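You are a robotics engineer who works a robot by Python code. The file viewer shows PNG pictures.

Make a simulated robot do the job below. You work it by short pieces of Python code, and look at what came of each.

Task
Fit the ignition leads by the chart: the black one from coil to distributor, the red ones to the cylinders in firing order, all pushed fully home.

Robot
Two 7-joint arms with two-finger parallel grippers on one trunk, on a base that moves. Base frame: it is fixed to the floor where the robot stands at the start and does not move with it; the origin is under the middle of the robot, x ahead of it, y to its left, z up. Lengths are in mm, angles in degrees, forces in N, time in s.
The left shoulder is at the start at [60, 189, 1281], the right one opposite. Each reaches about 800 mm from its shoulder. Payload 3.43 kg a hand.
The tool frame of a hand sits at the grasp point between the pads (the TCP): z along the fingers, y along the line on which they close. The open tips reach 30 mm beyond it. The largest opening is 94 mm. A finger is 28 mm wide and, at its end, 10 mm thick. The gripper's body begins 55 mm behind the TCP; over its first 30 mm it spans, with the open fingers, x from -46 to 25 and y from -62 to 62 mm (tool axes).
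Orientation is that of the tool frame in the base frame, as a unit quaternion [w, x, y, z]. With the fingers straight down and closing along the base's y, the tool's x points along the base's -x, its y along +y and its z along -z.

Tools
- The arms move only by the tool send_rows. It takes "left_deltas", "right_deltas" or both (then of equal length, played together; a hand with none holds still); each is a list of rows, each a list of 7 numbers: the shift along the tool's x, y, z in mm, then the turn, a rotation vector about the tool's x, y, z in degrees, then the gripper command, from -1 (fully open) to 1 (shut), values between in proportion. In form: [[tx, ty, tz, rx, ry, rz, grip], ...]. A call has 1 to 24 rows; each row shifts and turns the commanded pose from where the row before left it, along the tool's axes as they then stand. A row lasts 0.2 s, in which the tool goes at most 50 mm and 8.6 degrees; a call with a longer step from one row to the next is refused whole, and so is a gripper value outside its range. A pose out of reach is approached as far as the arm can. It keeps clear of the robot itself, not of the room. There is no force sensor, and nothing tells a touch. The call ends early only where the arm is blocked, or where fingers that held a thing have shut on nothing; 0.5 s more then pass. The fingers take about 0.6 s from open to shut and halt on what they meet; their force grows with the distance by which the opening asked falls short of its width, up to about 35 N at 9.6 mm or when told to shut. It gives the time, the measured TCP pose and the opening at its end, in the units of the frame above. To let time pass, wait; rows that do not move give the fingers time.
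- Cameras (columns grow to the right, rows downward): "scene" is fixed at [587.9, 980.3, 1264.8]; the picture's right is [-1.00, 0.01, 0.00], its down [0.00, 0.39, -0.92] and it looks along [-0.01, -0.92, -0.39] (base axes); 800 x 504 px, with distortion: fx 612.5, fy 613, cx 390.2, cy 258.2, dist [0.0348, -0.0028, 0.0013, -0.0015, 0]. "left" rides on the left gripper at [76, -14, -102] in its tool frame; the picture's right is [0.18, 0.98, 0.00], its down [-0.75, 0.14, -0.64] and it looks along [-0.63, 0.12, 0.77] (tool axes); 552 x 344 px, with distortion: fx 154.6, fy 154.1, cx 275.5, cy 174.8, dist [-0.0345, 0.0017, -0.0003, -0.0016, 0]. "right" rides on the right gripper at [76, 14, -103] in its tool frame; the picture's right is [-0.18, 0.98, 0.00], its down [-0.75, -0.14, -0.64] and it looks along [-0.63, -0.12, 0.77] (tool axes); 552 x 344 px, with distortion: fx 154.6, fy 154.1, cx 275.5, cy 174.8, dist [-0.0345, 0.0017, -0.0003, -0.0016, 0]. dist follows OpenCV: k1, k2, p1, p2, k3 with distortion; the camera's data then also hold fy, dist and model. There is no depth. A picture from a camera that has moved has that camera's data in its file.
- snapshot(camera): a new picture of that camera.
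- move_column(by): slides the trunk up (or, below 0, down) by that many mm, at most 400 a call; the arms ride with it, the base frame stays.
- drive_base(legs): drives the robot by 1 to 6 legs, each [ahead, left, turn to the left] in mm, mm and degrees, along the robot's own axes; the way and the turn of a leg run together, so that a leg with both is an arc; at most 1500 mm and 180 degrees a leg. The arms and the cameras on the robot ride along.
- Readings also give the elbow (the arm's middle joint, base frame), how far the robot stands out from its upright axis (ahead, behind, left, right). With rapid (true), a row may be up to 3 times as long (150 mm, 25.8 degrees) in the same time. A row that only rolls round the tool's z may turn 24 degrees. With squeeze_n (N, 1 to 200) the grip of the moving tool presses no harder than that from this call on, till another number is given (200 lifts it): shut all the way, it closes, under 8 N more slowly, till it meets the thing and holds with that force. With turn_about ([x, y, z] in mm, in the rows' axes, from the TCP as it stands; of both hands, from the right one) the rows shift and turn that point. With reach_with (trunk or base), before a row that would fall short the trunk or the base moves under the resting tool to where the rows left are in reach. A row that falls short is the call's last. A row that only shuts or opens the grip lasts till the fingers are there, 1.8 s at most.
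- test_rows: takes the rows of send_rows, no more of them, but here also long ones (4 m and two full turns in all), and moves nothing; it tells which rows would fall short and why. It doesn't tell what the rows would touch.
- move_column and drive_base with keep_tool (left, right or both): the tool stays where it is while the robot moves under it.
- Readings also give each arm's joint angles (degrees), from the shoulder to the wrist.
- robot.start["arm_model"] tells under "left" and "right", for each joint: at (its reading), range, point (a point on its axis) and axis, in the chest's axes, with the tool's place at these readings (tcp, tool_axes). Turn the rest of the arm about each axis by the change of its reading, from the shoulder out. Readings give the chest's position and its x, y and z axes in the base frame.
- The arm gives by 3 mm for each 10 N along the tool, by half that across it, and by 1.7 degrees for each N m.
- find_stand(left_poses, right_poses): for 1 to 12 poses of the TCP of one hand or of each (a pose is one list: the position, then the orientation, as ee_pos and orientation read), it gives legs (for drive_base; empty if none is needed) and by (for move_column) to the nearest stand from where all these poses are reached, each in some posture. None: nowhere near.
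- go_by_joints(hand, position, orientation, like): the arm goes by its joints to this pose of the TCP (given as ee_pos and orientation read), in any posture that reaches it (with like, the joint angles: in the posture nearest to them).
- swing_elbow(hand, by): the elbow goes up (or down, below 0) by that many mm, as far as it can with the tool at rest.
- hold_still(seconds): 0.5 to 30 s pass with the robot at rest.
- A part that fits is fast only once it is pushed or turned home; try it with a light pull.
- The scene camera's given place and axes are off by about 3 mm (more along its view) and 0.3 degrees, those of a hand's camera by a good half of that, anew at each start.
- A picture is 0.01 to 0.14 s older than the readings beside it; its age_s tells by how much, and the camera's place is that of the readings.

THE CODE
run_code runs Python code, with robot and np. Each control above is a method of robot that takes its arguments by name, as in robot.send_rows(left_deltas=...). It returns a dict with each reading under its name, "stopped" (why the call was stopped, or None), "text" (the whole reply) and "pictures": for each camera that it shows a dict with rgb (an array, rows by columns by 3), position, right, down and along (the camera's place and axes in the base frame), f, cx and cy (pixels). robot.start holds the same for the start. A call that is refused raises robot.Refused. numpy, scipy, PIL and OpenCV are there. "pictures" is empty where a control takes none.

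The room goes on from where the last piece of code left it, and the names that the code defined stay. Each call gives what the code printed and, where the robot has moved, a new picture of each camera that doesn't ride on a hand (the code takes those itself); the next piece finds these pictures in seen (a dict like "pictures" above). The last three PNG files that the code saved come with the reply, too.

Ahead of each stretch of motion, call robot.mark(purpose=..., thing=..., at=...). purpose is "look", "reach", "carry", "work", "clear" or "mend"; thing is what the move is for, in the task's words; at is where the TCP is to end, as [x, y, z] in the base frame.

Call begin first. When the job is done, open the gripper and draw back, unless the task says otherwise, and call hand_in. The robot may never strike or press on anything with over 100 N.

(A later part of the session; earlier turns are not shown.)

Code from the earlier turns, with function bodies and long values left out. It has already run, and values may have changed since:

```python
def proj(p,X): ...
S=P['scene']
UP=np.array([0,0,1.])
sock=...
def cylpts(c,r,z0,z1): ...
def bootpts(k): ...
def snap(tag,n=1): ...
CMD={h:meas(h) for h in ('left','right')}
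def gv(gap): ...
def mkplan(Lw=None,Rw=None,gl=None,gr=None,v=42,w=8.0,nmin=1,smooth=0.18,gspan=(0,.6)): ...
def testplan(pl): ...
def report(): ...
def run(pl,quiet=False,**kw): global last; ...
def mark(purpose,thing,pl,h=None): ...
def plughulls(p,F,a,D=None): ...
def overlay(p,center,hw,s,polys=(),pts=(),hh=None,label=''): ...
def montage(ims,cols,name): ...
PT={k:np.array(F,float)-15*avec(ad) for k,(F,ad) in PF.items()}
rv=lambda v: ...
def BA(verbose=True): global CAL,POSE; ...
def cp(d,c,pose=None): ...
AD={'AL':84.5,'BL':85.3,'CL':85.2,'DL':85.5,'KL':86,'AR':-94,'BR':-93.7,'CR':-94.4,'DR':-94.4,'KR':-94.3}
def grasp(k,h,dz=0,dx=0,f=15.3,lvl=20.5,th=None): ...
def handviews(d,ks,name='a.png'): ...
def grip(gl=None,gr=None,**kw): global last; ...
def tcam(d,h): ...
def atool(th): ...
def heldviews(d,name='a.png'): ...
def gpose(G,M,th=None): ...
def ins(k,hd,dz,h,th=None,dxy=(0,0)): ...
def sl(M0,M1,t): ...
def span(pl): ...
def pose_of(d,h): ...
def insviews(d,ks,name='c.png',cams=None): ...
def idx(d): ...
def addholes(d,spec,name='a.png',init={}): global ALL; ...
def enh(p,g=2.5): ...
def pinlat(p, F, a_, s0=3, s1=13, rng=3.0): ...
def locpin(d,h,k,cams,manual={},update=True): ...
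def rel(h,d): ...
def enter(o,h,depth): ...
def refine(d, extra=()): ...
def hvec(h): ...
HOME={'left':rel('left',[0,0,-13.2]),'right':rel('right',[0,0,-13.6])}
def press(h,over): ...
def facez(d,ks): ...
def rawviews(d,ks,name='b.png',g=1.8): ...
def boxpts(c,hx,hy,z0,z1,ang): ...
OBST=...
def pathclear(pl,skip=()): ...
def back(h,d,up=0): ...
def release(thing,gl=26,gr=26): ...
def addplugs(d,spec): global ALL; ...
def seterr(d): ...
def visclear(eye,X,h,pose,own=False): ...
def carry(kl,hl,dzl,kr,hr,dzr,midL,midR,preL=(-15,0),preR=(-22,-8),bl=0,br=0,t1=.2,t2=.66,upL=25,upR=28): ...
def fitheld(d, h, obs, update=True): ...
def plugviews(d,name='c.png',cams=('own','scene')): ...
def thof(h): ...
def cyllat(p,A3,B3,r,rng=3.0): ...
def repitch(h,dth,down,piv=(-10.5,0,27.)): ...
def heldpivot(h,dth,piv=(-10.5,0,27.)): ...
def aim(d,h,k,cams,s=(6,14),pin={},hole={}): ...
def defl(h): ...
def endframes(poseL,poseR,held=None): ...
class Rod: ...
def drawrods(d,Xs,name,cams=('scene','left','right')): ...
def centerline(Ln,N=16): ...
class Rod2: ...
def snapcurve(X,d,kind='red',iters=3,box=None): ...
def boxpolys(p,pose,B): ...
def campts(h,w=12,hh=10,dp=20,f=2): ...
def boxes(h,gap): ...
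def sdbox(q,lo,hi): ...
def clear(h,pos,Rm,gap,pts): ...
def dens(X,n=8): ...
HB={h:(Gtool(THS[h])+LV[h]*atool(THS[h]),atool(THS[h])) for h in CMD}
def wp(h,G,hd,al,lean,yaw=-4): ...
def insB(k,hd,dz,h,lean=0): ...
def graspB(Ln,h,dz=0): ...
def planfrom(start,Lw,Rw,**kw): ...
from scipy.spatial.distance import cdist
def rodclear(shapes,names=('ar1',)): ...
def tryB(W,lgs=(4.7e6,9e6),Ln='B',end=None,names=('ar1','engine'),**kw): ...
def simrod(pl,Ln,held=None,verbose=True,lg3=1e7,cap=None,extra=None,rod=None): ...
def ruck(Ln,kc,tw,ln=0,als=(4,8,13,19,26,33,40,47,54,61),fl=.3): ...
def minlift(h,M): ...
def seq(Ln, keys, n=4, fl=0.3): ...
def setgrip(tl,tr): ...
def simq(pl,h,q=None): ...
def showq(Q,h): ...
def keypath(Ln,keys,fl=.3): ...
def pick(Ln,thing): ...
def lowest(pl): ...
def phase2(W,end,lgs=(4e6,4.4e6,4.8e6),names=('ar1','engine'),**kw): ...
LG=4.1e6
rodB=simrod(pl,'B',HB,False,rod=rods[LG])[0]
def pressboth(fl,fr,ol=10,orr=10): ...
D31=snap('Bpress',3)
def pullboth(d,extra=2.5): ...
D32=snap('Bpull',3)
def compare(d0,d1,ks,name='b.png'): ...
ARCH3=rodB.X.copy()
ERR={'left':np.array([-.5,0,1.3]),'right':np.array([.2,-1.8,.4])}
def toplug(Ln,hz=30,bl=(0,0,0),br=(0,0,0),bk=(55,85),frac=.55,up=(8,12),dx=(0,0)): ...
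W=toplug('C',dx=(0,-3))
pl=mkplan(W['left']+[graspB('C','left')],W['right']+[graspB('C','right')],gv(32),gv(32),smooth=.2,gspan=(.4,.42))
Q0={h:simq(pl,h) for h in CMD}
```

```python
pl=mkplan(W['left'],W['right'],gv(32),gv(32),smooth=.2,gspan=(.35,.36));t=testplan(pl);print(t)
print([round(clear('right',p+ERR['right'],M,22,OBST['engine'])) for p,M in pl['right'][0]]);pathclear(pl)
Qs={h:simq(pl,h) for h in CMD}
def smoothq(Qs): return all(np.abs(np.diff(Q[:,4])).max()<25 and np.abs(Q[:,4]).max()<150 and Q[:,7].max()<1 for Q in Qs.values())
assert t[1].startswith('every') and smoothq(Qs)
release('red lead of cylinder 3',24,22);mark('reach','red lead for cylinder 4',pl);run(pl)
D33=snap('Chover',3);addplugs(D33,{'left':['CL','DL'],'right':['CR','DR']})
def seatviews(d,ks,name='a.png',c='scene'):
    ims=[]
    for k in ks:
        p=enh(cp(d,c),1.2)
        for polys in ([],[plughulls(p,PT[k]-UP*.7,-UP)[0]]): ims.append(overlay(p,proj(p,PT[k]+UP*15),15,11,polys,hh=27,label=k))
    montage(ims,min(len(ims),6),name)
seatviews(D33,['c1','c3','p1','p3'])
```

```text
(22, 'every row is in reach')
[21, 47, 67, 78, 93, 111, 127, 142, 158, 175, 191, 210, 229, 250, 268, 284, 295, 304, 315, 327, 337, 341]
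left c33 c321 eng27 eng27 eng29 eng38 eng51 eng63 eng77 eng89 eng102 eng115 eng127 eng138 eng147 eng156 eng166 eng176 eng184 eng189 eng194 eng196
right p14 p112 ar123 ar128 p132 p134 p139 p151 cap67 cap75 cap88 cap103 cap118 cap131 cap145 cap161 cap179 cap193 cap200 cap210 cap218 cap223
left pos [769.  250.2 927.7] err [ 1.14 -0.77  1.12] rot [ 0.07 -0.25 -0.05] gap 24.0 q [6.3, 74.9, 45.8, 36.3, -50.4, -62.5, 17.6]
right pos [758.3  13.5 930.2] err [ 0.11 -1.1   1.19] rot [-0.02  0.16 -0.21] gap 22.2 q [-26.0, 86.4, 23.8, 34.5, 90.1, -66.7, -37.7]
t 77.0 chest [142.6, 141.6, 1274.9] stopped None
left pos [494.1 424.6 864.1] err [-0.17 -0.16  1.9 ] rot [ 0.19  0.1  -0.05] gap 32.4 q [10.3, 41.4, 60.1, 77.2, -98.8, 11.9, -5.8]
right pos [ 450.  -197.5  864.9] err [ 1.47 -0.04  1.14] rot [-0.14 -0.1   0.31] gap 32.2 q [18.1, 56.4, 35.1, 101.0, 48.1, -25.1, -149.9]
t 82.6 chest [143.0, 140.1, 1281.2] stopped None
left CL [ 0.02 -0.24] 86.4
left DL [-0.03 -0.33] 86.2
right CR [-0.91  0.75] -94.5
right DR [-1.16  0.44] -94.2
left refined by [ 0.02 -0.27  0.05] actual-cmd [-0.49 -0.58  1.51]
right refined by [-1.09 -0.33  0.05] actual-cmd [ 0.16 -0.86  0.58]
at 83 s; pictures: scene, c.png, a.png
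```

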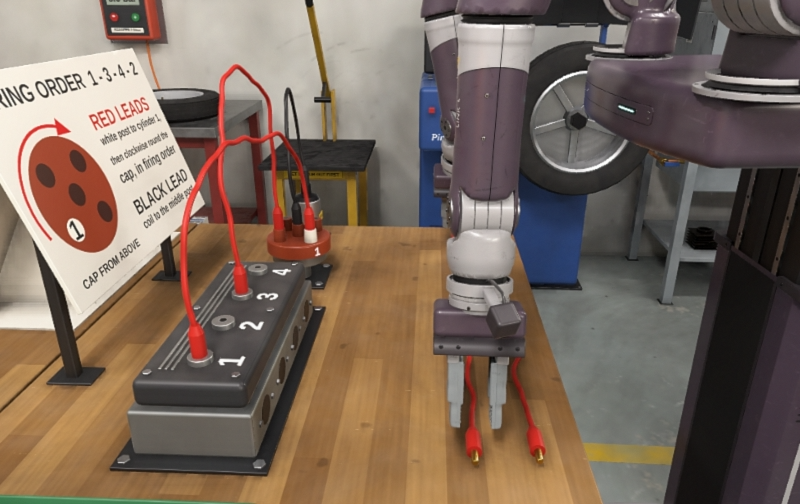

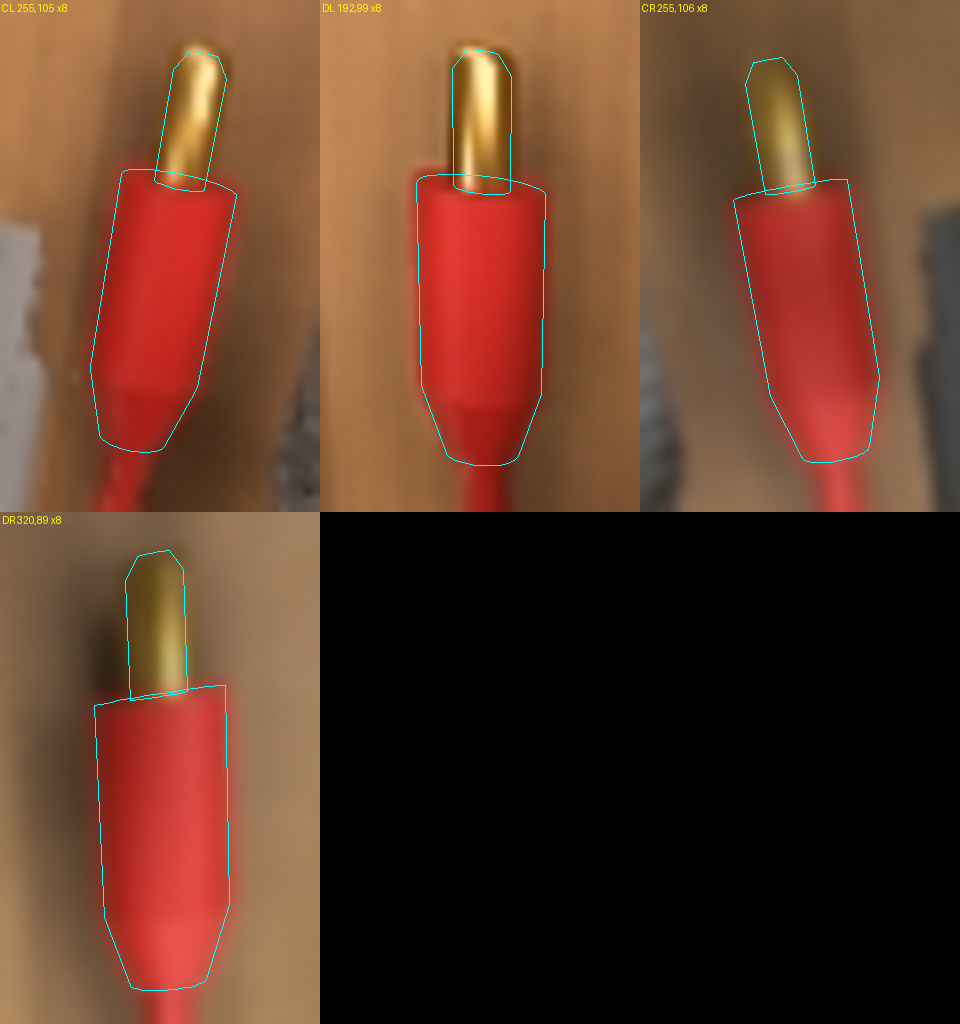

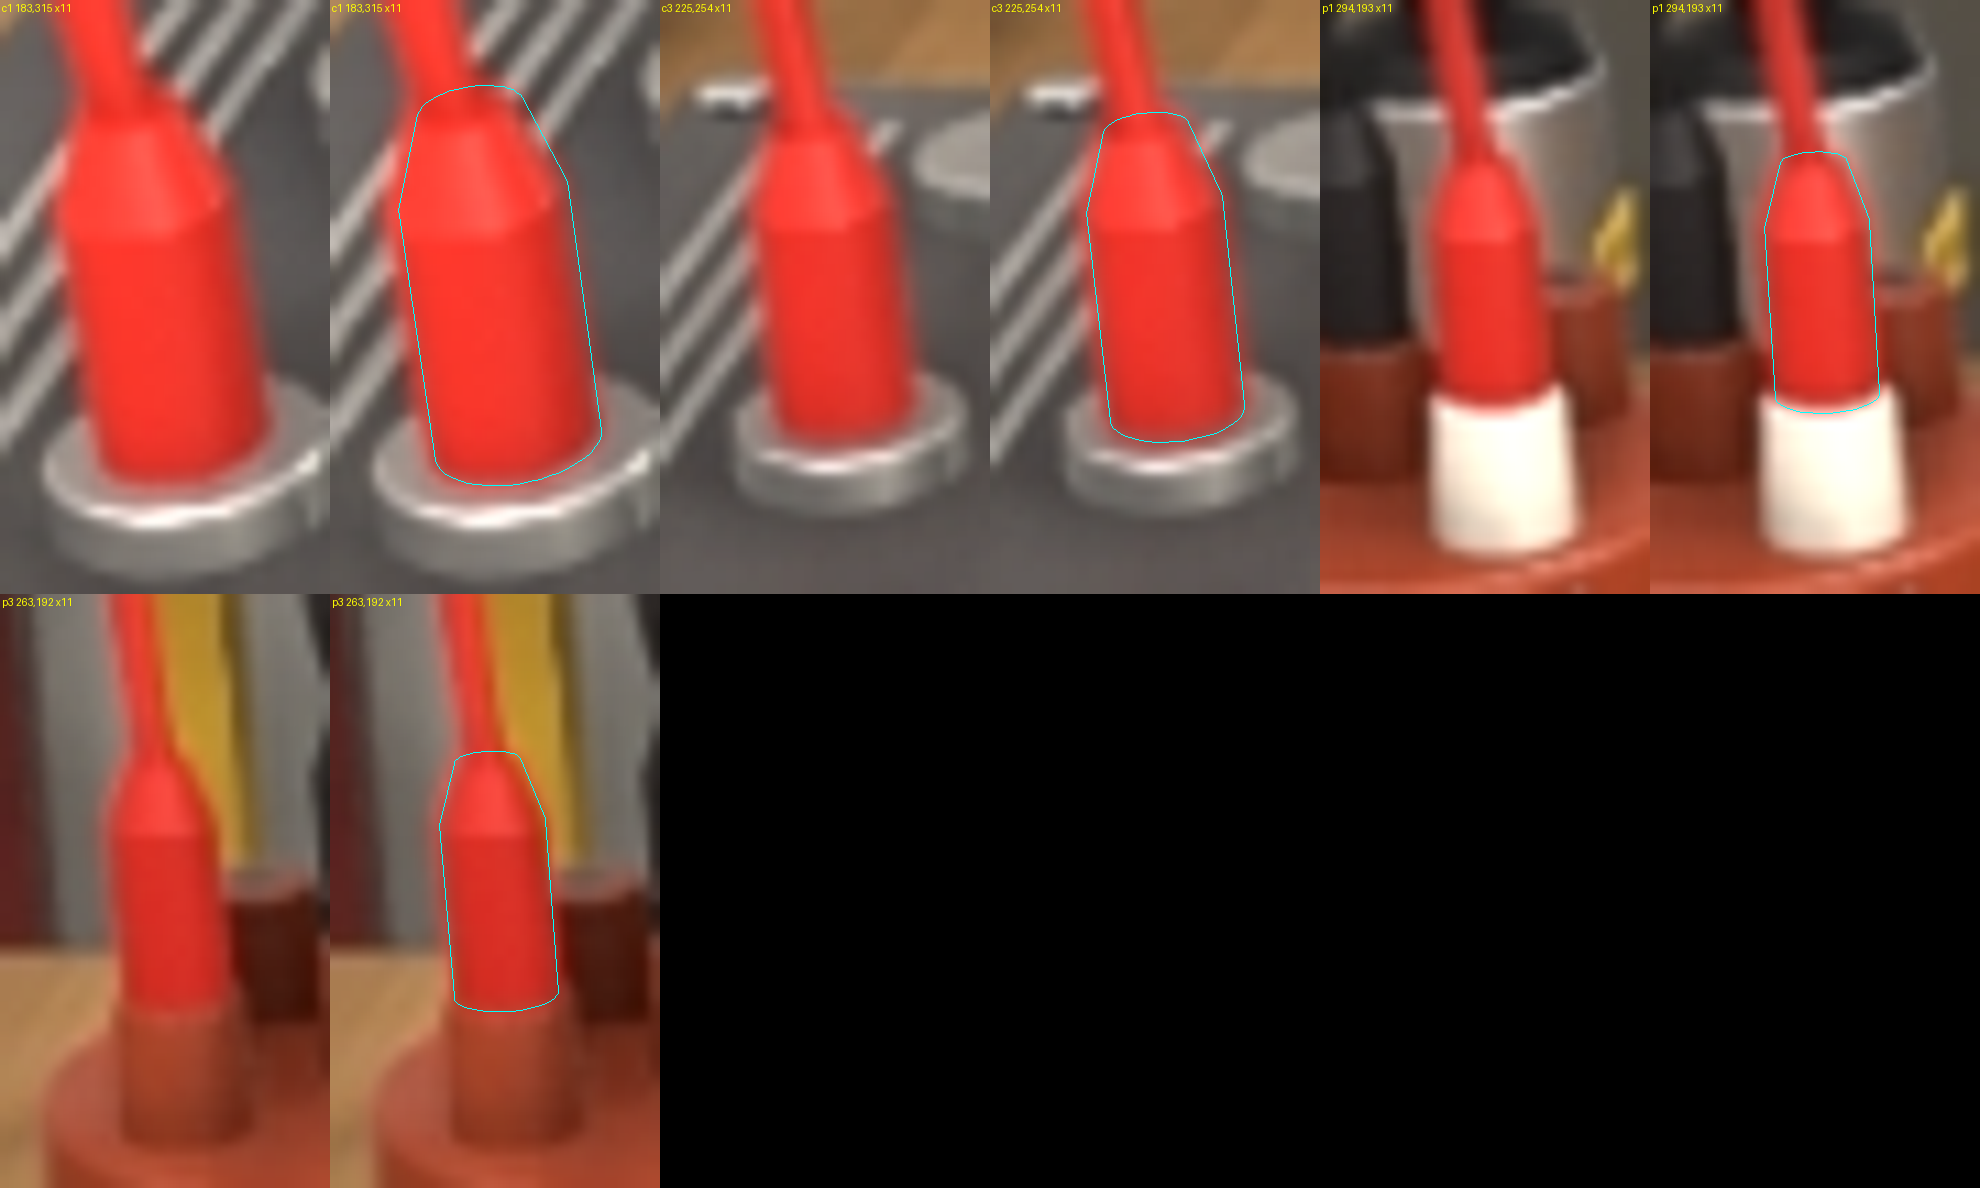

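```python
seterr(D33);AD['CL']=86.1;AD['CR']=-94.5
D34=pick('C','red lead for cylinder 4')
ARCH3=snapcurve(ARCH3,D34,box=(210,55,290,270),iters=2);OBST['ar3']=dens(ARCH3);print(ARCH3.round(0).T)
CL={k:centerline(k) for k in 'ABCDK'}
OBST['leads']=np.vstack([dens(CL['D']),[PT[k]+[0,0,8] for k in ('DL','DR')]])
def front(names,k=2e-3):
    O=np.vstack([OBST[n] for n in names])
    def f(X):
        Xd=dens(X,4);d=cdist(Xd[:,1:],O[:,1:]);pen=np.maximum(Xd[:,None,0]-O[None,:,0]+7,0)*np.exp(-(d/9)**2);return k*pen.max(1)
    return f
def carry2(Ln,keys,Wtail,end,fl=.3,v=36,names=('ar1','arK','ar3'),verbose=True):
    W=keypath(Ln,keys,fl)+Wtail
    pl=mkplan([wp('left',*w[0]) for w in W]+[end[0]],[wp('right',*w[1]) for w in W]+[end[1]],smooth=.25,w=7.8,v=v);t=testplan(pl);print(t)
    Qs={h:simq(pl,h) for h in CMD}
    if verbose:
        for h in CMD: showq(Qs[h],h)
        pathclear(pl);lowest(pl)
    rod,sh,_=simrod(pl,Ln,HB,verbose,LG)
    if verbose: rodclear(sh,names)
    return pl,rod,t[1].startswith('every') and smoothq(Qs)
keysC=[(15,10,4,25,6,0,8,24),(24,22,42,62,16,-3,45,62),(42,42,72,76,52,-4,95,100),(72,72,72,60,190,-4,150,135)]
tailC=[[((725,178,968),-25,90,-4),((722,-102,970),38,90,-4)]]
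plC,rodC,ok=carry2('C',keysC,tailC,(insB('c4',-25,31,'left'),insB('p4',40,29,'right')),fl=.72);print(ok);print(rodC.X.round(0).T)
for hd in (-10,-20,-30,-40): print(hd,[visclear(S['position'],PT['p4']+UP*z,'left',insB('c4',hd,31,'left')) for z in (0,14,22)],[round(clear('left',*insB('c4',hd,0,'left'),24,OBST[k])) for k in ('c3','ar3','ar1')])
for hd in (25,32,40,50): print(hd,[round(clear('right',*insB('p4',hd,0,'right'),24,OBST[k])) for k in ('mid','arK','coil','coilplug')],clear('right',*insB('p4',hd,0,'right'),24,cylpts(sock['p2'],10,880,905)).round())
```

```text
ERR {'left': array([-0.49, -0.58,  1.51]), 'right': array([ 0.16, -0.86,  0.58])}
(5, 'every row is in reach')
left pos [494.4 426.1 833.6] err [0.11 0.77 1.62] rot [ 0.19  0.1  -0.25] gap 32.4 q [10.6, 47.1, 62.2, 69.7, -100.2, 11.9, -4.7]
right pos [ 448.9 -199.8  834.1] err [ 0.31 -1.41  0.53] rot [-0.14 -0.1   0.41] gap 32.2 q [18.4, 62.4, 35.4, 95.5, 46.8, -25.7, -148.7]
t 84.1 chest [143.0, 140.1, 1281.3] stopped None
left pos [494.4 426.  833.8] err [0.11 0.67 1.82] rot [0.03 0.21 0.34] gap 15.6 q [10.6, 47.3, 61.7, 70.1, -99.6, 12.0, -4.7]
right pos [ 448.9 -200.1  834.3] err [ 0.31 -1.71  0.73] rot [-0.14  0.06  0.38] gap 15.5 q [18.4, 62.4, 35.3, 95.6, 46.9, -25.6, -148.9]
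t 84.6 chest [143.1, 140.0, 1281.2] stopped None
[[ 787.  790.  793.  799.  799.  800.  802.  799.  799.  795.  773.  768.
   774.  777.  776.  777.  775.]
 [ 235.  235.  232.  229.  211.  192.  164.  133.   96.   63.   41.   10.
    -9.  -14.  -14.  -10.   -7.]
 [ 942.  980. 1017. 1054. 1081. 1106. 1141. 1173. 1182. 1166. 1122. 1104.
  1087. 1060. 1019.  979.  941.]]
(25, 'every row is in reach')
l J5 -100 -101 -102 -103 -103  -99  -86  -63  -53  -49  -47  -45  -43  -40  -36  -32  -29  -27  -24  -21  -19  -17  -16  -16  -16  -16
l J6   12   10    6    1   -3   -8  -13  -20  -29  -38  -46  -54  -61  -68  -74  -78  -79  -79  -79  -78  -76  -73  -70  -65  -60  -57
l J7   -5   -5   -6   -7   -9  -14  -27  -51  -61  -66  -66  -65  -62  -59  -54  -47  -39  -31  -24  -17  -11   -5   -0    3    5    6
   end [-12.  62.  64.  32. -16. -57.   6.   0.] maxerr 0.0
r J5   47   38   22    9   -1   -8  -14  -19  -24  -27  -30  -31  -31  -30  -31  -34  -38  -44  -50  -55  -59  -63  -67  -68  -68  -68
r J6  -26  -27  -32  -39  -47  -55  -62  -69  -75  -81  -86  -89  -91  -92  -92  -89  -84  -80  -75  -72  -71  -70  -69  -67  -64  -63
r J7 -149 -141 -127 -117 -111 -107 -103 -100  -97  -94  -90  -85  -79  -74  -67  -60  -53  -45  -35  -25  -15   -6    4   11   16   18
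   end [ 21.  76.  20.  65. -68. -63.  18.   0.] maxerr 0.0
left lea50 lea53 lea57 lea61 lea66 lea71 lea77 lea81 lea77 lea73 lea72 lea75 lea76 lea60 lea45 lea53 lea65 lea77 eng75 eng57 eng44 eng41 eng42 eng35 eng34
right lea52 lea52 lea53 lea56 lea60 lea63 lea58 lea55 lea53 lea56 lea64 lea61 lea57 lea52 lea56 lea66 lea79 lea95 cap108 cap86 cap62 cap44 cap36 mid16 mid11
left low [804, 809, 815, 821, 824, 828, 832, 836, 841, 847, 853, 859, 866, 863, 857, 855, 856, 858, 861, 865, 867, 869, 872, 875, 876] tip [809, 812, 815, 819, 824, 828, 834, 840, 845, 851, 857, 863, 868, 874, 880, 885, 890, 896, 902, 907, 913, 918, 919, 918, 917]
right low [802, 806, 811, 816, 821, 826, 831, 836, 841, 847, 853, 859, 866, 866, 869, 875, 882, 888, 892, 895, 896, 896, 896, 897, 897] tip [809, 813, 818, 822, 827, 832, 837, 843, 848, 854, 859, 864, 870, 875, 881, 886, 891, 897, 903, 909, 915, 921, 921, 918, 917]
pivL   1.2   2.0   2.9   3.5   3.8   4.1   4.2   4.0   4.1   3.9   3.6   3.5   4.5  -1.8  -1.5  -1.2  -1.0  -0.9  -1.0  -1.1  -1.2  -1.3  -1.2  -0.9  -0.6
pivR   1.1   1.6   2.1   2.4   2.7   2.9   2.9   2.6   3.0   2.8   2.6   2.6   4.0  -1.9  -1.4  -1.0  -0.8  -0.6  -0.6  -0.6  -0.8  -0.8  -0.8  -0.6  -0.5
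|L|    1.2   2.1   3.0   3.6   4.1   4.6   5.0   5.2   5.4   5.7   6.0   6.3   5.5   3.7   2.6   2.1   1.8   1.7   1.5   1.5   1.4   1.4   1.2   1.3   1.5
|R|    1.1   1.7   2.3   2.9   3.5   4.2   4.7   5.0   5.3   5.7   6.2   6.6   5.7   4.0   2.8   2.2   1.9   1.7   1.6   1.4   1.4   1.2   0.9   0.9   1.1
midz    -6   -13   -20   -27   -32   -38   -41   -42   -46   -50   -55   -59    -9    70   117   145   165   182   196   208   217   226   237   245   247
midx    10     8     6     3    -1    -5    -8    -9     9     9    10    17    81   -83   -66   -57   -51   -47   -47   -50   -52   -51   -34    -6    12
ar1    297   297   295   293   288   282   274   266   246   236   224   209   134   215   202   192   184   165   141   115    88    59    24     9    27
arK    321   321   319   314   307   299   291   282   268   257   245   230   165   223   208   196   184   171   151   126    99    69    34     3    14
ar3    336   334   330   324   318   311   303   294   280   269   256   241   179   237   219   202   186   165   141   117    97    85    76    40    15
chrt   408   407   406   406   406   405   403   399   377   371   362   346   289   363   353   343   333   321   301   276   249   222   195   174   164
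topx   482   483   483   484   485   487   491   497   522   529   540   557   632   480   509   531   549   568   590   612   635   663   708   759   787
topz   804   804   804   804   806   807   811   817   821   825   829   833   892   980  1037  1075  1103  1128  1151  1170  1185  1200  1212  1217  1218
True
[[ 780.  779.  778.  780.  779.  782.  786.  790.  787.  779.  772.  772.
   770.  768.  772.  772.  771.]
 [ 156.  157.  156.  161.  152.  141.  123.   96.   59.   25.   -3.  -30.
   -46.  -55.  -63.  -63.  -60.]
 [ 971. 1009. 1046. 1084. 1120. 1156. 1189. 1215. 1218. 1204. 1179. 1154.
  1119. 1083. 1047. 1009.  971.]]
-10 [1, 12, 18] [44, 53, 112]
-20 [4, 9, 8] [40, 49, 123]
-30 [-1, -2, 3] [35, 44, 124]
-40 [-10, -3, 2] [27, 34, 124]
25 [3, 11, 63, 74] 11.0
32 [5, 14, 54, 63] 11.0
40 [6, 15, 45, 48] 10.0
50 [5, 15, 30, 27] 11.0
at 85 s; pictures: scene, a.png
```

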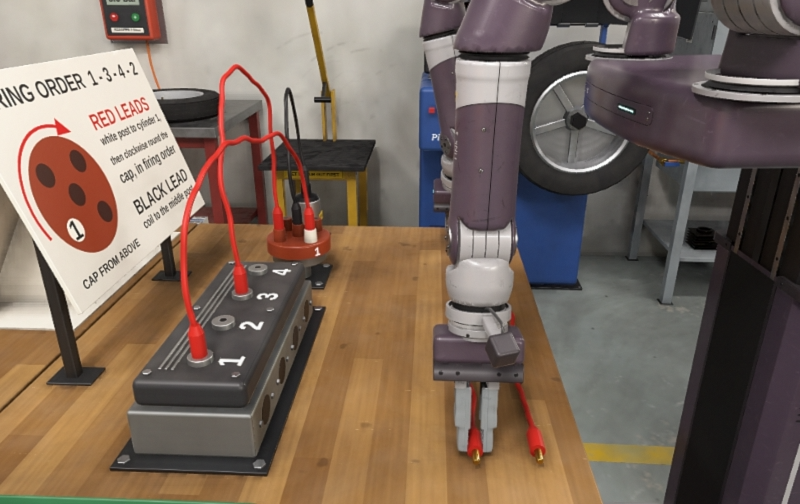

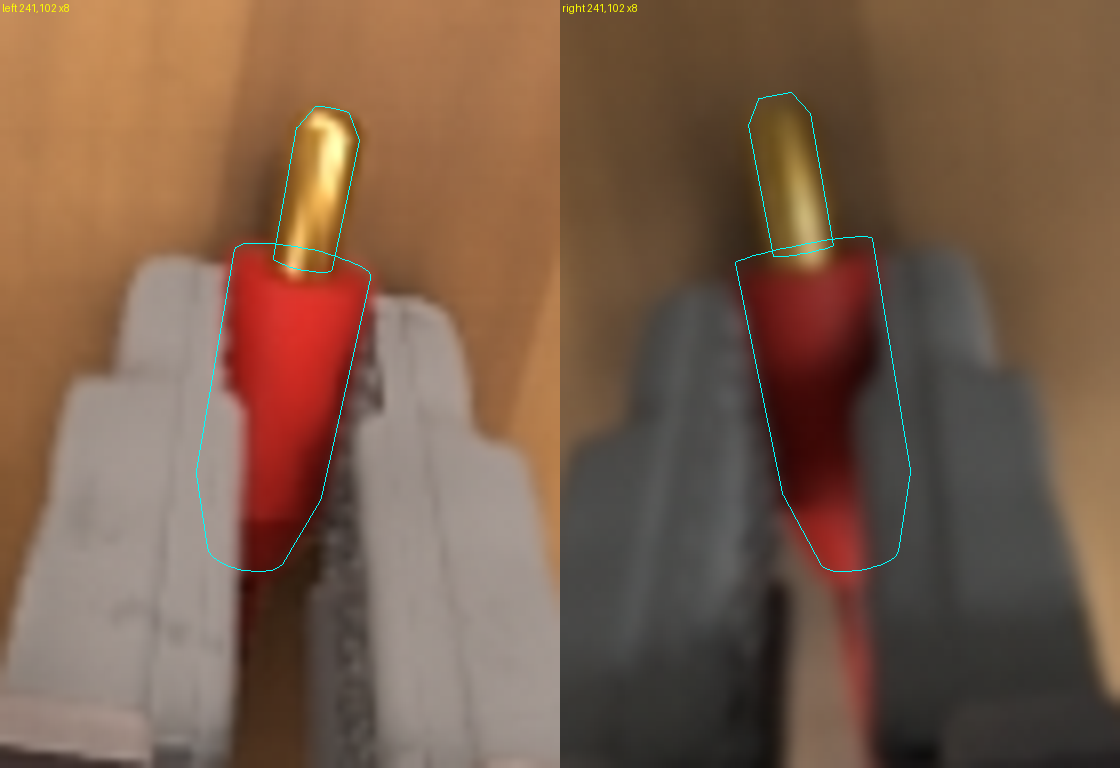

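```python
import inspect
keysC=[(15,10,4,25,6,0,8,24),(24,22,42,62,16,-3,45,62),(42,42,72,76,52,-4,95,100),(72,72,72,60,190,-4,150,135)]
tailC=[[((725,178,968),-22,90,-4),((722,-102,970),38,90,-4)]]
endC=(insB('c4',-20,31,'left'),insB('p4',40,29,'right'))
plC,rodC,ok=carry2('C',keysC,tailC,endC,fl=.72);print(ok)
d=snap('preC',3)
drawrods(d,[rodC.X],'rodC.png')
```

```text
(25, 'every row is in reach')
l J5 -100 -101 -102 -103 -103  -99  -86  -63  -53  -49  -47  -45  -43  -40  -36  -32  -29  -27  -24  -20  -17  -14  -11   -9   -7   -6
l J6   12   10    6    1   -3   -8  -13  -20  -29  -38  -46  -54  -61  -68  -74  -78  -79  -79  -79  -78  -76  -73  -70  -65  -59  -57
l J7   -5   -5   -6   -7   -9  -14  -28  -51  -61  -66  -66  -65  -62  -59  -54  -46  -39  -31  -24  -17  -11   -6   -1    2    2    2
   end [-15.  61.  65.  32.  -6. -57.   2.   0.] maxerr 0.0
r J5   47   38   22    9   -1   -8  -14  -19  -24  -27  -30  -31  -31  -30  -31  -34  -39  -44  -50  -55  -59  -63  -67  -68  -68  -68
r J6  -26  -27  -32  -39  -47  -55  -62  -69  -75  -81  -86  -89  -91  -92  -92  -89  -84  -79  -75  -72  -71  -70  -69  -67  -64  -63
r J7 -149 -141 -127 -117 -111 -107 -103 -100  -97  -94  -90  -85  -79  -73  -67  -60  -53  -45  -35  -25  -15   -6    4   11   16   18
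   end [ 21.  76.  20.  65. -68. -63.  18.   0.] maxerr 0.0
left lea50 lea53 lea57 lea61 lea66 lea71 lea77 lea81 lea77 lea73 lea72 lea75 lea76 lea60 lea45 lea53 lea65 lea77 eng75 eng57 eng44 eng41 eng42 eng35 eng34
right lea52 lea52 lea53 lea56 lea60 lea63 lea58 lea55 lea53 lea56 lea64 lea61 lea57 lea52 lea56 lea66 lea79 lea96 cap108 cap85 cap62 cap44 cap36 mid16 mid11
left low [804, 809, 815, 821, 824, 828, 832, 836, 841, 847, 853, 859, 866, 863, 856, 855, 856, 858, 861, 864, 866, 869, 872, 875, 876] tip [809, 812, 815, 819, 824, 828, 834, 840, 846, 851, 857, 863, 868, 874, 880, 885, 890, 896, 902, 908, 913, 918, 919, 918, 917]
right low [802, 806, 811, 816, 821, 827, 831, 836, 841, 847, 853, 860, 866, 866, 870, 876, 882, 888, 892, 895, 896, 896, 896, 897, 897] tip [809, 813, 818, 822, 827, 832, 837, 843, 848, 854, 859, 864, 870, 875, 881, 886, 891, 897, 903, 910, 915, 921, 921, 918, 917]
pivL   1.2   2.0   2.9   3.5   3.8   4.1   4.2   4.0   4.1   3.9   3.6   3.5   4.5  -1.8  -1.5  -1.2  -1.0  -0.9  -1.0  -1.1  -1.2  -1.3  -1.2  -0.9  -0.6
pivR   1.1   1.6   2.1   2.4   2.7   2.9   2.9   2.6   3.0   2.8   2.6   2.6   4.0  -1.9  -1.4  -1.0  -0.8  -0.6  -0.5  -0.6  -0.7  -0.8  -0.8  -0.6  -0.5
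|L|    1.2   2.1   3.0   3.6   4.1   4.6   5.0   5.2   5.4   5.7   6.0   6.3   5.4   3.7   2.6   2.1   1.8   1.7   1.5   1.5   1.5   1.4   1.3   1.3   1.5
|R|    1.1   1.7   2.3   2.9   3.5   4.2   4.7   5.0   5.3   5.7   6.2   6.6   5.6   4.0   2.8   2.2   1.9   1.7   1.5   1.4   1.3   1.2   0.9   0.9   1.1
midz    -6   -13   -20   -27   -32   -38   -41   -42   -46   -50   -55   -59    -9    70   117   145   166   182   197   208   217   226   237   245   247
midx    10     8     6     3    -1    -5    -8    -9     9     9    10    17    81   -82   -66   -57   -51   -47   -47   -49   -52   -51   -36    -7    10
ar1    297   297   295   293   288   282   274   266   246   236   224   208   133   215   201   192   184   165   140   115    88    59    24     9    27
arK    321   321   319   314   307   299   291   282   268   257   245   230   165   222   208   195   184   171   151   126    99    69    34     3    14
ar3    336   334   330   324   318   311   303   294   280   269   256   240   178   237   219   202   185   165   140   117    97    85    77    41    16
chrt   408   407   406   406   406   405   403   399   377   371   362   346   289   363   353   343   333   320   301   276   249   222   195   174   164
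topx   482   483   483   484   485   487   491   497   522   529   540   557   632   480   509   531   550   568   590   612   635   663   707   757   786
topz   804   804   804   804   806   807   811   817   821   825   829   833   892   981  1038  1075  1104  1129  1152  1170  1186  1200  1212  1218  1219
True
at 85 s; pictures: scene, rodC.png
```

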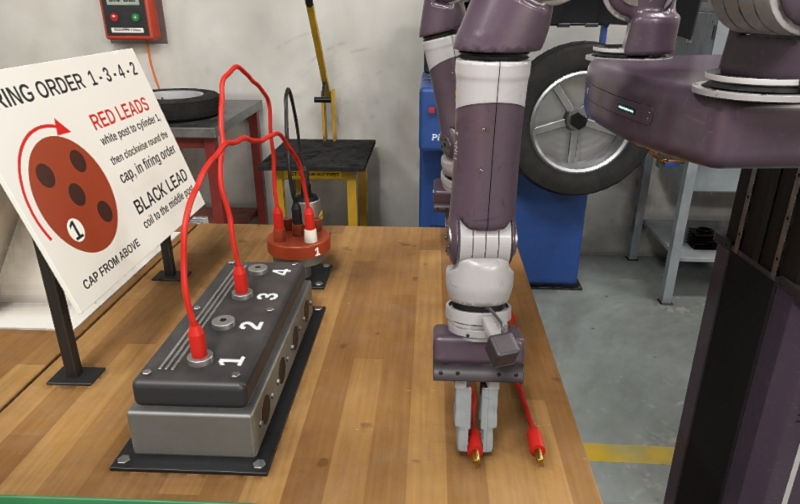

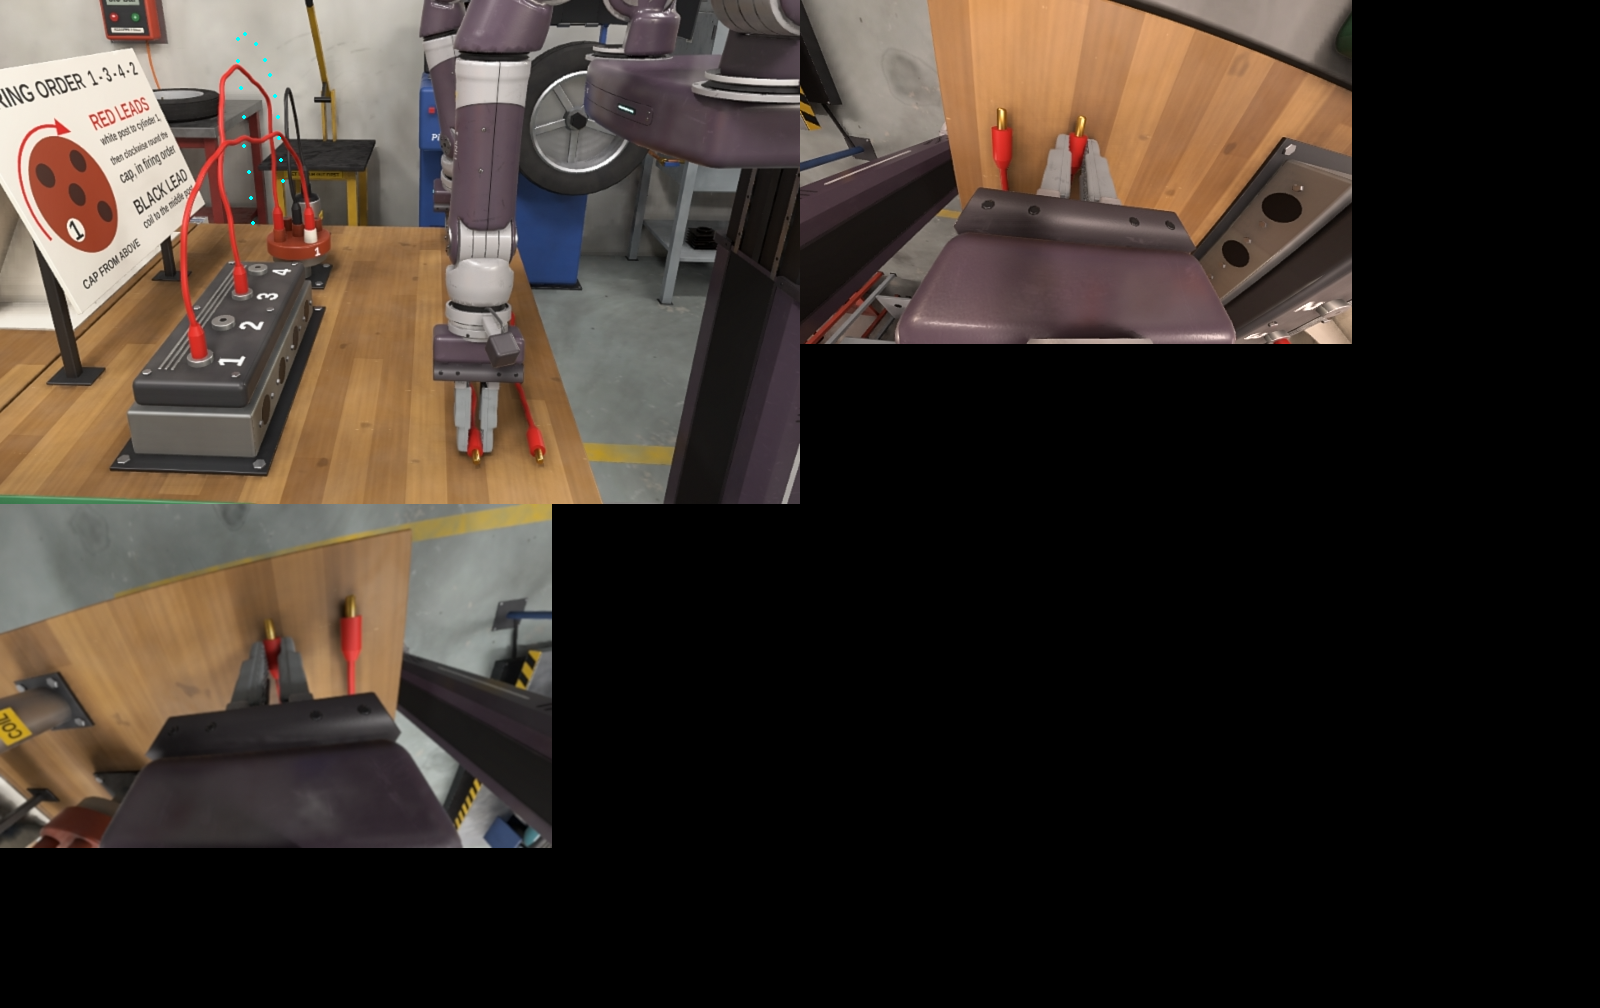

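```python
def trykeys(Ln,keys,tail,end,fl):
    W=keypath(Ln,keys,fl)+tail
    pl=mkplan([wp('left',*w[0]) for w in W]+[end[0]],[wp('right',*w[1]) for w in W]+[end[1]],smooth=.25,w=7.8,v=36)
    rod,sh,out=simrod(pl,Ln,HB,False,LG)
    Qs={h:simq(pl,h) for h in CMD}
    print(keys,len(out),smoothq(Qs))
    for n,c in zip(('pivL','pivR','|L| ','|R| ','midz','midx'),out.T): print(' ',n,' '.join(f'{v:5.1f}' if n[0] not in 'ms' else f'{v:5.0f}' for v in c))
    lowest(pl)
    return pl
for keys in ([(16,14,4,22,8,0,4,20),(27,27,40,55,18,0,20,42),(42,43,70,74,44,0,50,66),(72,72,72,62,180,-3,110,100)],
             [(16,14,4,22,6,0,4,20),(27,27,40,55,14,0,20,44),(42,43,70,74,36,0,55,70),(72,72,72,62,165,-3,120,110)]):
    trykeys('C',keys,tailC,endC,.72)
```

```text
[(16, 14, 4, 22, 8, 0, 4, 20), (27, 27, 40, 55, 18, 0, 20, 42), (42, 43, 70, 74, 44, 0, 50, 66), (72, 72, 72, 62, 180, -3, 110, 100)] 24 True
  pivL   1.2   2.1   2.9   3.5   3.9   4.0   4.0   4.0   3.8   3.3   2.7   3.8   1.4   0.1  -0.2  -0.4  -0.6  -0.8  -1.0  -1.1  -1.3  -1.2  -0.9  -0.6
  pivR   1.2   1.8   2.3   2.6   2.7   2.8   2.9   3.0   2.9   2.4   1.9   3.5   1.3   0.2  -0.0  -0.1  -0.2  -0.3  -0.5  -0.7  -0.8  -0.8  -0.6  -0.5
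  |L|    1.2   2.1   2.9   3.6   4.1   4.4   4.8   5.2   5.7   6.0   6.1   4.3   1.9   1.5   1.5   1.5   1.4   1.4   1.3   1.4   1.4   1.3   1.3   1.5
  |R|    1.2   1.9   2.5   3.1   3.5   4.0   4.6   5.3   6.0   6.3   6.6   4.4   2.2   1.7   1.6   1.6   1.5   1.4   1.3   1.3   1.2   0.9   0.9   1.1
  midz    -6   -12   -18   -25   -30   -33   -37   -41   -45   -48   -51    37   111   140   161   178   192   203   212   219   227   237   245   247
  midx    11    11    11     9     7     5     2    -1    -5    -8   -14    79    30   -10   -20   -26   -32   -38   -44   -48   -49   -36    -8    10
left low [803, 808, 814, 817, 818, 820, 822, 824, 827, 830, 834, 838, 839, 832, 829, 829, 834, 841, 850, 857, 865, 872, 875, 876] tip [809, 810, 813, 815, 817, 820, 823, 826, 829, 833, 836, 839, 844, 848, 854, 861, 871, 882, 893, 904, 914, 919, 918, 917]
right low [802, 806, 810, 814, 817, 819, 821, 824, 827, 830, 834, 839, 845, 848, 852, 856, 863, 871, 879, 886, 892, 896, 897, 897] tip [809, 811, 813, 816, 819, 821, 824, 827, 830, 833, 836, 840, 844, 849, 855, 862, 872, 883, 895, 907, 917, 921, 918, 917]
[(16, 14, 4, 22, 6, 0, 4, 20), (27, 27, 40, 55, 14, 0, 20, 44), (42, 43, 70, 74, 36, 0, 55, 70), (72, 72, 72, 62, 165, -3, 120, 110)] 24 True
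  pivL   1.2   2.1   3.0   3.7   4.0   4.2   4.3   4.1   4.2   4.1   4.1   3.6   1.4   0.3   0.0  -0.2  -0.4  -0.6  -0.9  -1.1  -1.3  -1.2  -0.9  -0.6
  pivR   1.2   1.8   2.4   2.9   3.2   3.4   3.5   3.2   3.5   3.5   3.7   3.3   1.3   0.4   0.2   0.1   0.0  -0.2  -0.4  -0.6  -0.8  -0.8  -0.6  -0.5
  |L|    1.2   2.1   3.0   3.7   4.2   4.7   5.2   5.3   5.5   5.6   5.3   4.3   2.3   1.9   1.8   1.8   1.7   1.5   1.4   1.4   1.4   1.3   1.3   1.5
  |R|    1.2   1.9   2.6   3.2   3.8   4.5   5.2   5.4   5.6   5.8   5.5   4.5   2.5   2.1   2.0   1.9   1.8   1.6   1.4   1.3   1.2   0.9   0.9   1.1
  midz    -6   -12   -18   -25   -29   -33   -36   -36   -35   -33   -15    32   100   130   151   170   186   199   209   218   226   237   245   247
  midx    10    10     9     8     5     3     1     0    18    30    54    68    26    -8   -17   -23   -30   -36   -42   -47   -49   -36    -8    10
left low [803, 808, 814, 817, 819, 821, 823, 826, 829, 832, 837, 842, 844, 838, 836, 837, 841, 848, 854, 860, 866, 872, 875, 876] tip [809, 810, 813, 815, 818, 821, 824, 828, 831, 835, 839, 843, 848, 854, 861, 869, 878, 888, 897, 907, 915, 919, 918, 917]
right low [802, 806, 810, 814, 818, 820, 822, 825, 829, 833, 837, 843, 850, 854, 859, 865, 871, 878, 884, 889, 893, 896, 897, 897] tip [809, 811, 813, 816, 819, 822, 825, 829, 832, 836, 839, 843, 848, 855, 862, 870, 880, 890, 899, 909, 918, 921, 918, 917]
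at 85 s; pictures: none, as the robot has not moved
```

```python
keysC=[(16,14,4,22,8,0,4,21),(27,27,40,55,18,0,20,44),(42,43,70,74,43,0,50,69),(72,72,72,62,176,-3,112,114)]
plC,rodC,ok=carry2('C',keysC,tailC,endC,fl=.72);print(ok)
```

```text
(24, 'every row is in reach')
l J5 -100 -101 -103 -104 -103  -97  -77  -62  -56  -53  -52  -49  -47  -43  -39  -34  -29  -24  -20  -16  -14  -11   -9   -7   -6
l J6   12    9    5   -0   -6  -11  -17  -25  -35  -43  -52  -60  -67  -74  -78  -80  -82  -82  -80  -78  -75  -71  -65  -60  -57
l J7   -5   -5   -6   -8  -11  -18  -38  -54  -61  -63  -64  -62  -60  -54  -46  -38  -29  -21  -14   -9   -5   -1    2    2    2
   end [-15.  62.  64.  33.  -6. -57.   2.   0.] maxerr 0.0
r J5   47   38   20    4   -7  -16  -22  -28  -33  -37  -39  -40  -41  -41  -44  -48  -52  -56  -58  -61  -64  -67  -68  -68  -68
r J6  -26  -26  -30  -36  -43  -50  -57  -63  -69  -74  -78  -82  -85  -86  -84  -81  -78  -75  -73  -72  -71  -69  -67  -64  -63
r J7 -149 -141 -126 -115 -108 -104 -100  -98  -95  -92  -87  -83  -77  -70  -62  -53  -43  -33  -24  -15   -6    3   11   16   18
   end [ 21.  77.  18.  67. -68. -63.  18.   0.] maxerr 0.0
left lea49 lea51 lea54 lea56 lea58 lea59 lea60 lea62 lea56 lea49 lea46 lea49 lea40 lea28 lea30 lea35 lea52 lea75 eng60 eng43 eng39 eng42 eng35 eng34
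right lea51 lea51 lea50 lea51 lea52 lea54 lea52 lea47 lea45 lea45 lea48 lea51 lea43 lea43 lea45 lea54 lea75 lea104 cap87 cap62 cap43 cap36 mid16 mid11
left low [803, 809, 814, 818, 819, 821, 823, 826, 829, 832, 836, 841, 844, 839, 838, 840, 844, 850, 856, 861, 867, 872, 875, 876] tip [809, 811, 813, 816, 818, 821, 824, 828, 831, 835, 838, 842, 848, 855, 863, 872, 882, 891, 899, 908, 916, 919, 918, 917]
right low [802, 806, 810, 815, 819, 820, 823, 825, 829, 833, 837, 842, 849, 855, 861, 867, 874, 880, 886, 890, 894, 896, 897, 897] tip [809, 811, 814, 817, 820, 823, 826, 829, 832, 835, 839, 843, 848, 855, 864, 873, 883, 892, 901, 910, 918, 921, 918, 917]
pivL   1.2   2.1   2.9   3.6   3.9   4.0   4.1   4.1   3.8   3.4   4.5   3.8   1.5   0.2  -0.1  -0.3  -0.5  -0.7  -0.9  -1.1  -1.3  -1.2  -0.9  -0.6
pivR   1.2   1.8   2.3   2.7   2.8   2.9   3.1   3.2   2.9   2.5   4.0   3.5   1.4   0.2   0.0  -0.0  -0.1  -0.3  -0.5  -0.6  -0.8  -0.8  -0.6  -0.5
|L|    1.2   2.1   3.0   3.6   4.1   4.5   4.9   5.4   5.7   5.9   5.4   4.3   2.0   1.6   1.5   1.5   1.5   1.4   1.3   1.4   1.4   1.3   1.3   1.5
|R|    1.2   1.9   2.5   3.1   3.6   4.1   4.7   5.5   5.9   6.3   5.6   4.5   2.3   1.8   1.7   1.7   1.6   1.4   1.3   1.3   1.2   0.9   0.9   1.1
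midz    -6   -12   -19   -26   -31   -35   -38   -43   -45   -48   -17    35   108   138   158   176   190   202   211   219   227   237   245   247
midx    11    11    11     9     7     5     2    -1    -4    -7    64    78    32    -9   -19   -25   -31   -38   -43   -48   -49   -36    -8    10
ar1    297   296   296   294   291   288   284   279   273   266   200   160   182   205   202   196   174   149   121    93    62    26     8    27
arK    321   322   320   317   311   306   301   296   290   283   229   195   217   231   223   208   186   160   132   103    72    35     3    14
ar3    336   334   331   326   321   316   311   306   300   292   241   210   236   243   228   208   181   152   126   103    87    78    42    16
chrt   407   405   404   403   402   402   403   403   403   402   337   334   392   382   370   355   334   308   281   253   225   196   174   164
topx   483   484   485   486   487   488   489   489   491   494   572   593   558   531   536   548   566   587   610   634   662   705   756   786
topz   804   804   804   804   804   806   807   809   812   816   853   911   994  1035  1068  1098  1124  1146  1165  1182  1198  1211  1218  1219
True
at 85 s; pictures: scene
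```

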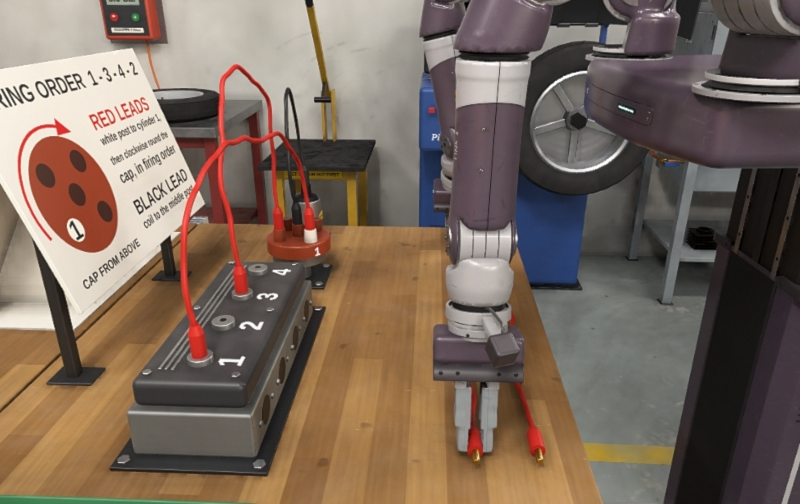

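```python
mark('carry','red lead for cylinder 4',plC,'right');print(run(plC))
d=snap('Ccar',3)
ksC={'left':'c4','right':'p4'}
plugviews(d);insviews(d,ksC,'ins.png')
```

```text
left pos [755.5 164.8 956.3] err [-0.93 -0.06  1.16] rot [ 0.21  0.17 -0.17] gap 15.4 q [-14.5, 61.0, 56.2, 45.6, -6.3, -60.8, 1.7]
right pos [752.2 -77.2 956.9] err [ 1.5  -0.49 -1.13] rot [ 0.16 -0.24 -0.03] gap 15.8 q [21.0, 73.0, 23.3, 64.3, -68.4, -62.9, 18.9]
t 90.3 chest [143.8, 138.3, 1273.3] stopped None
True
at 91 s; pictures: scene, c.png, ins.png
```

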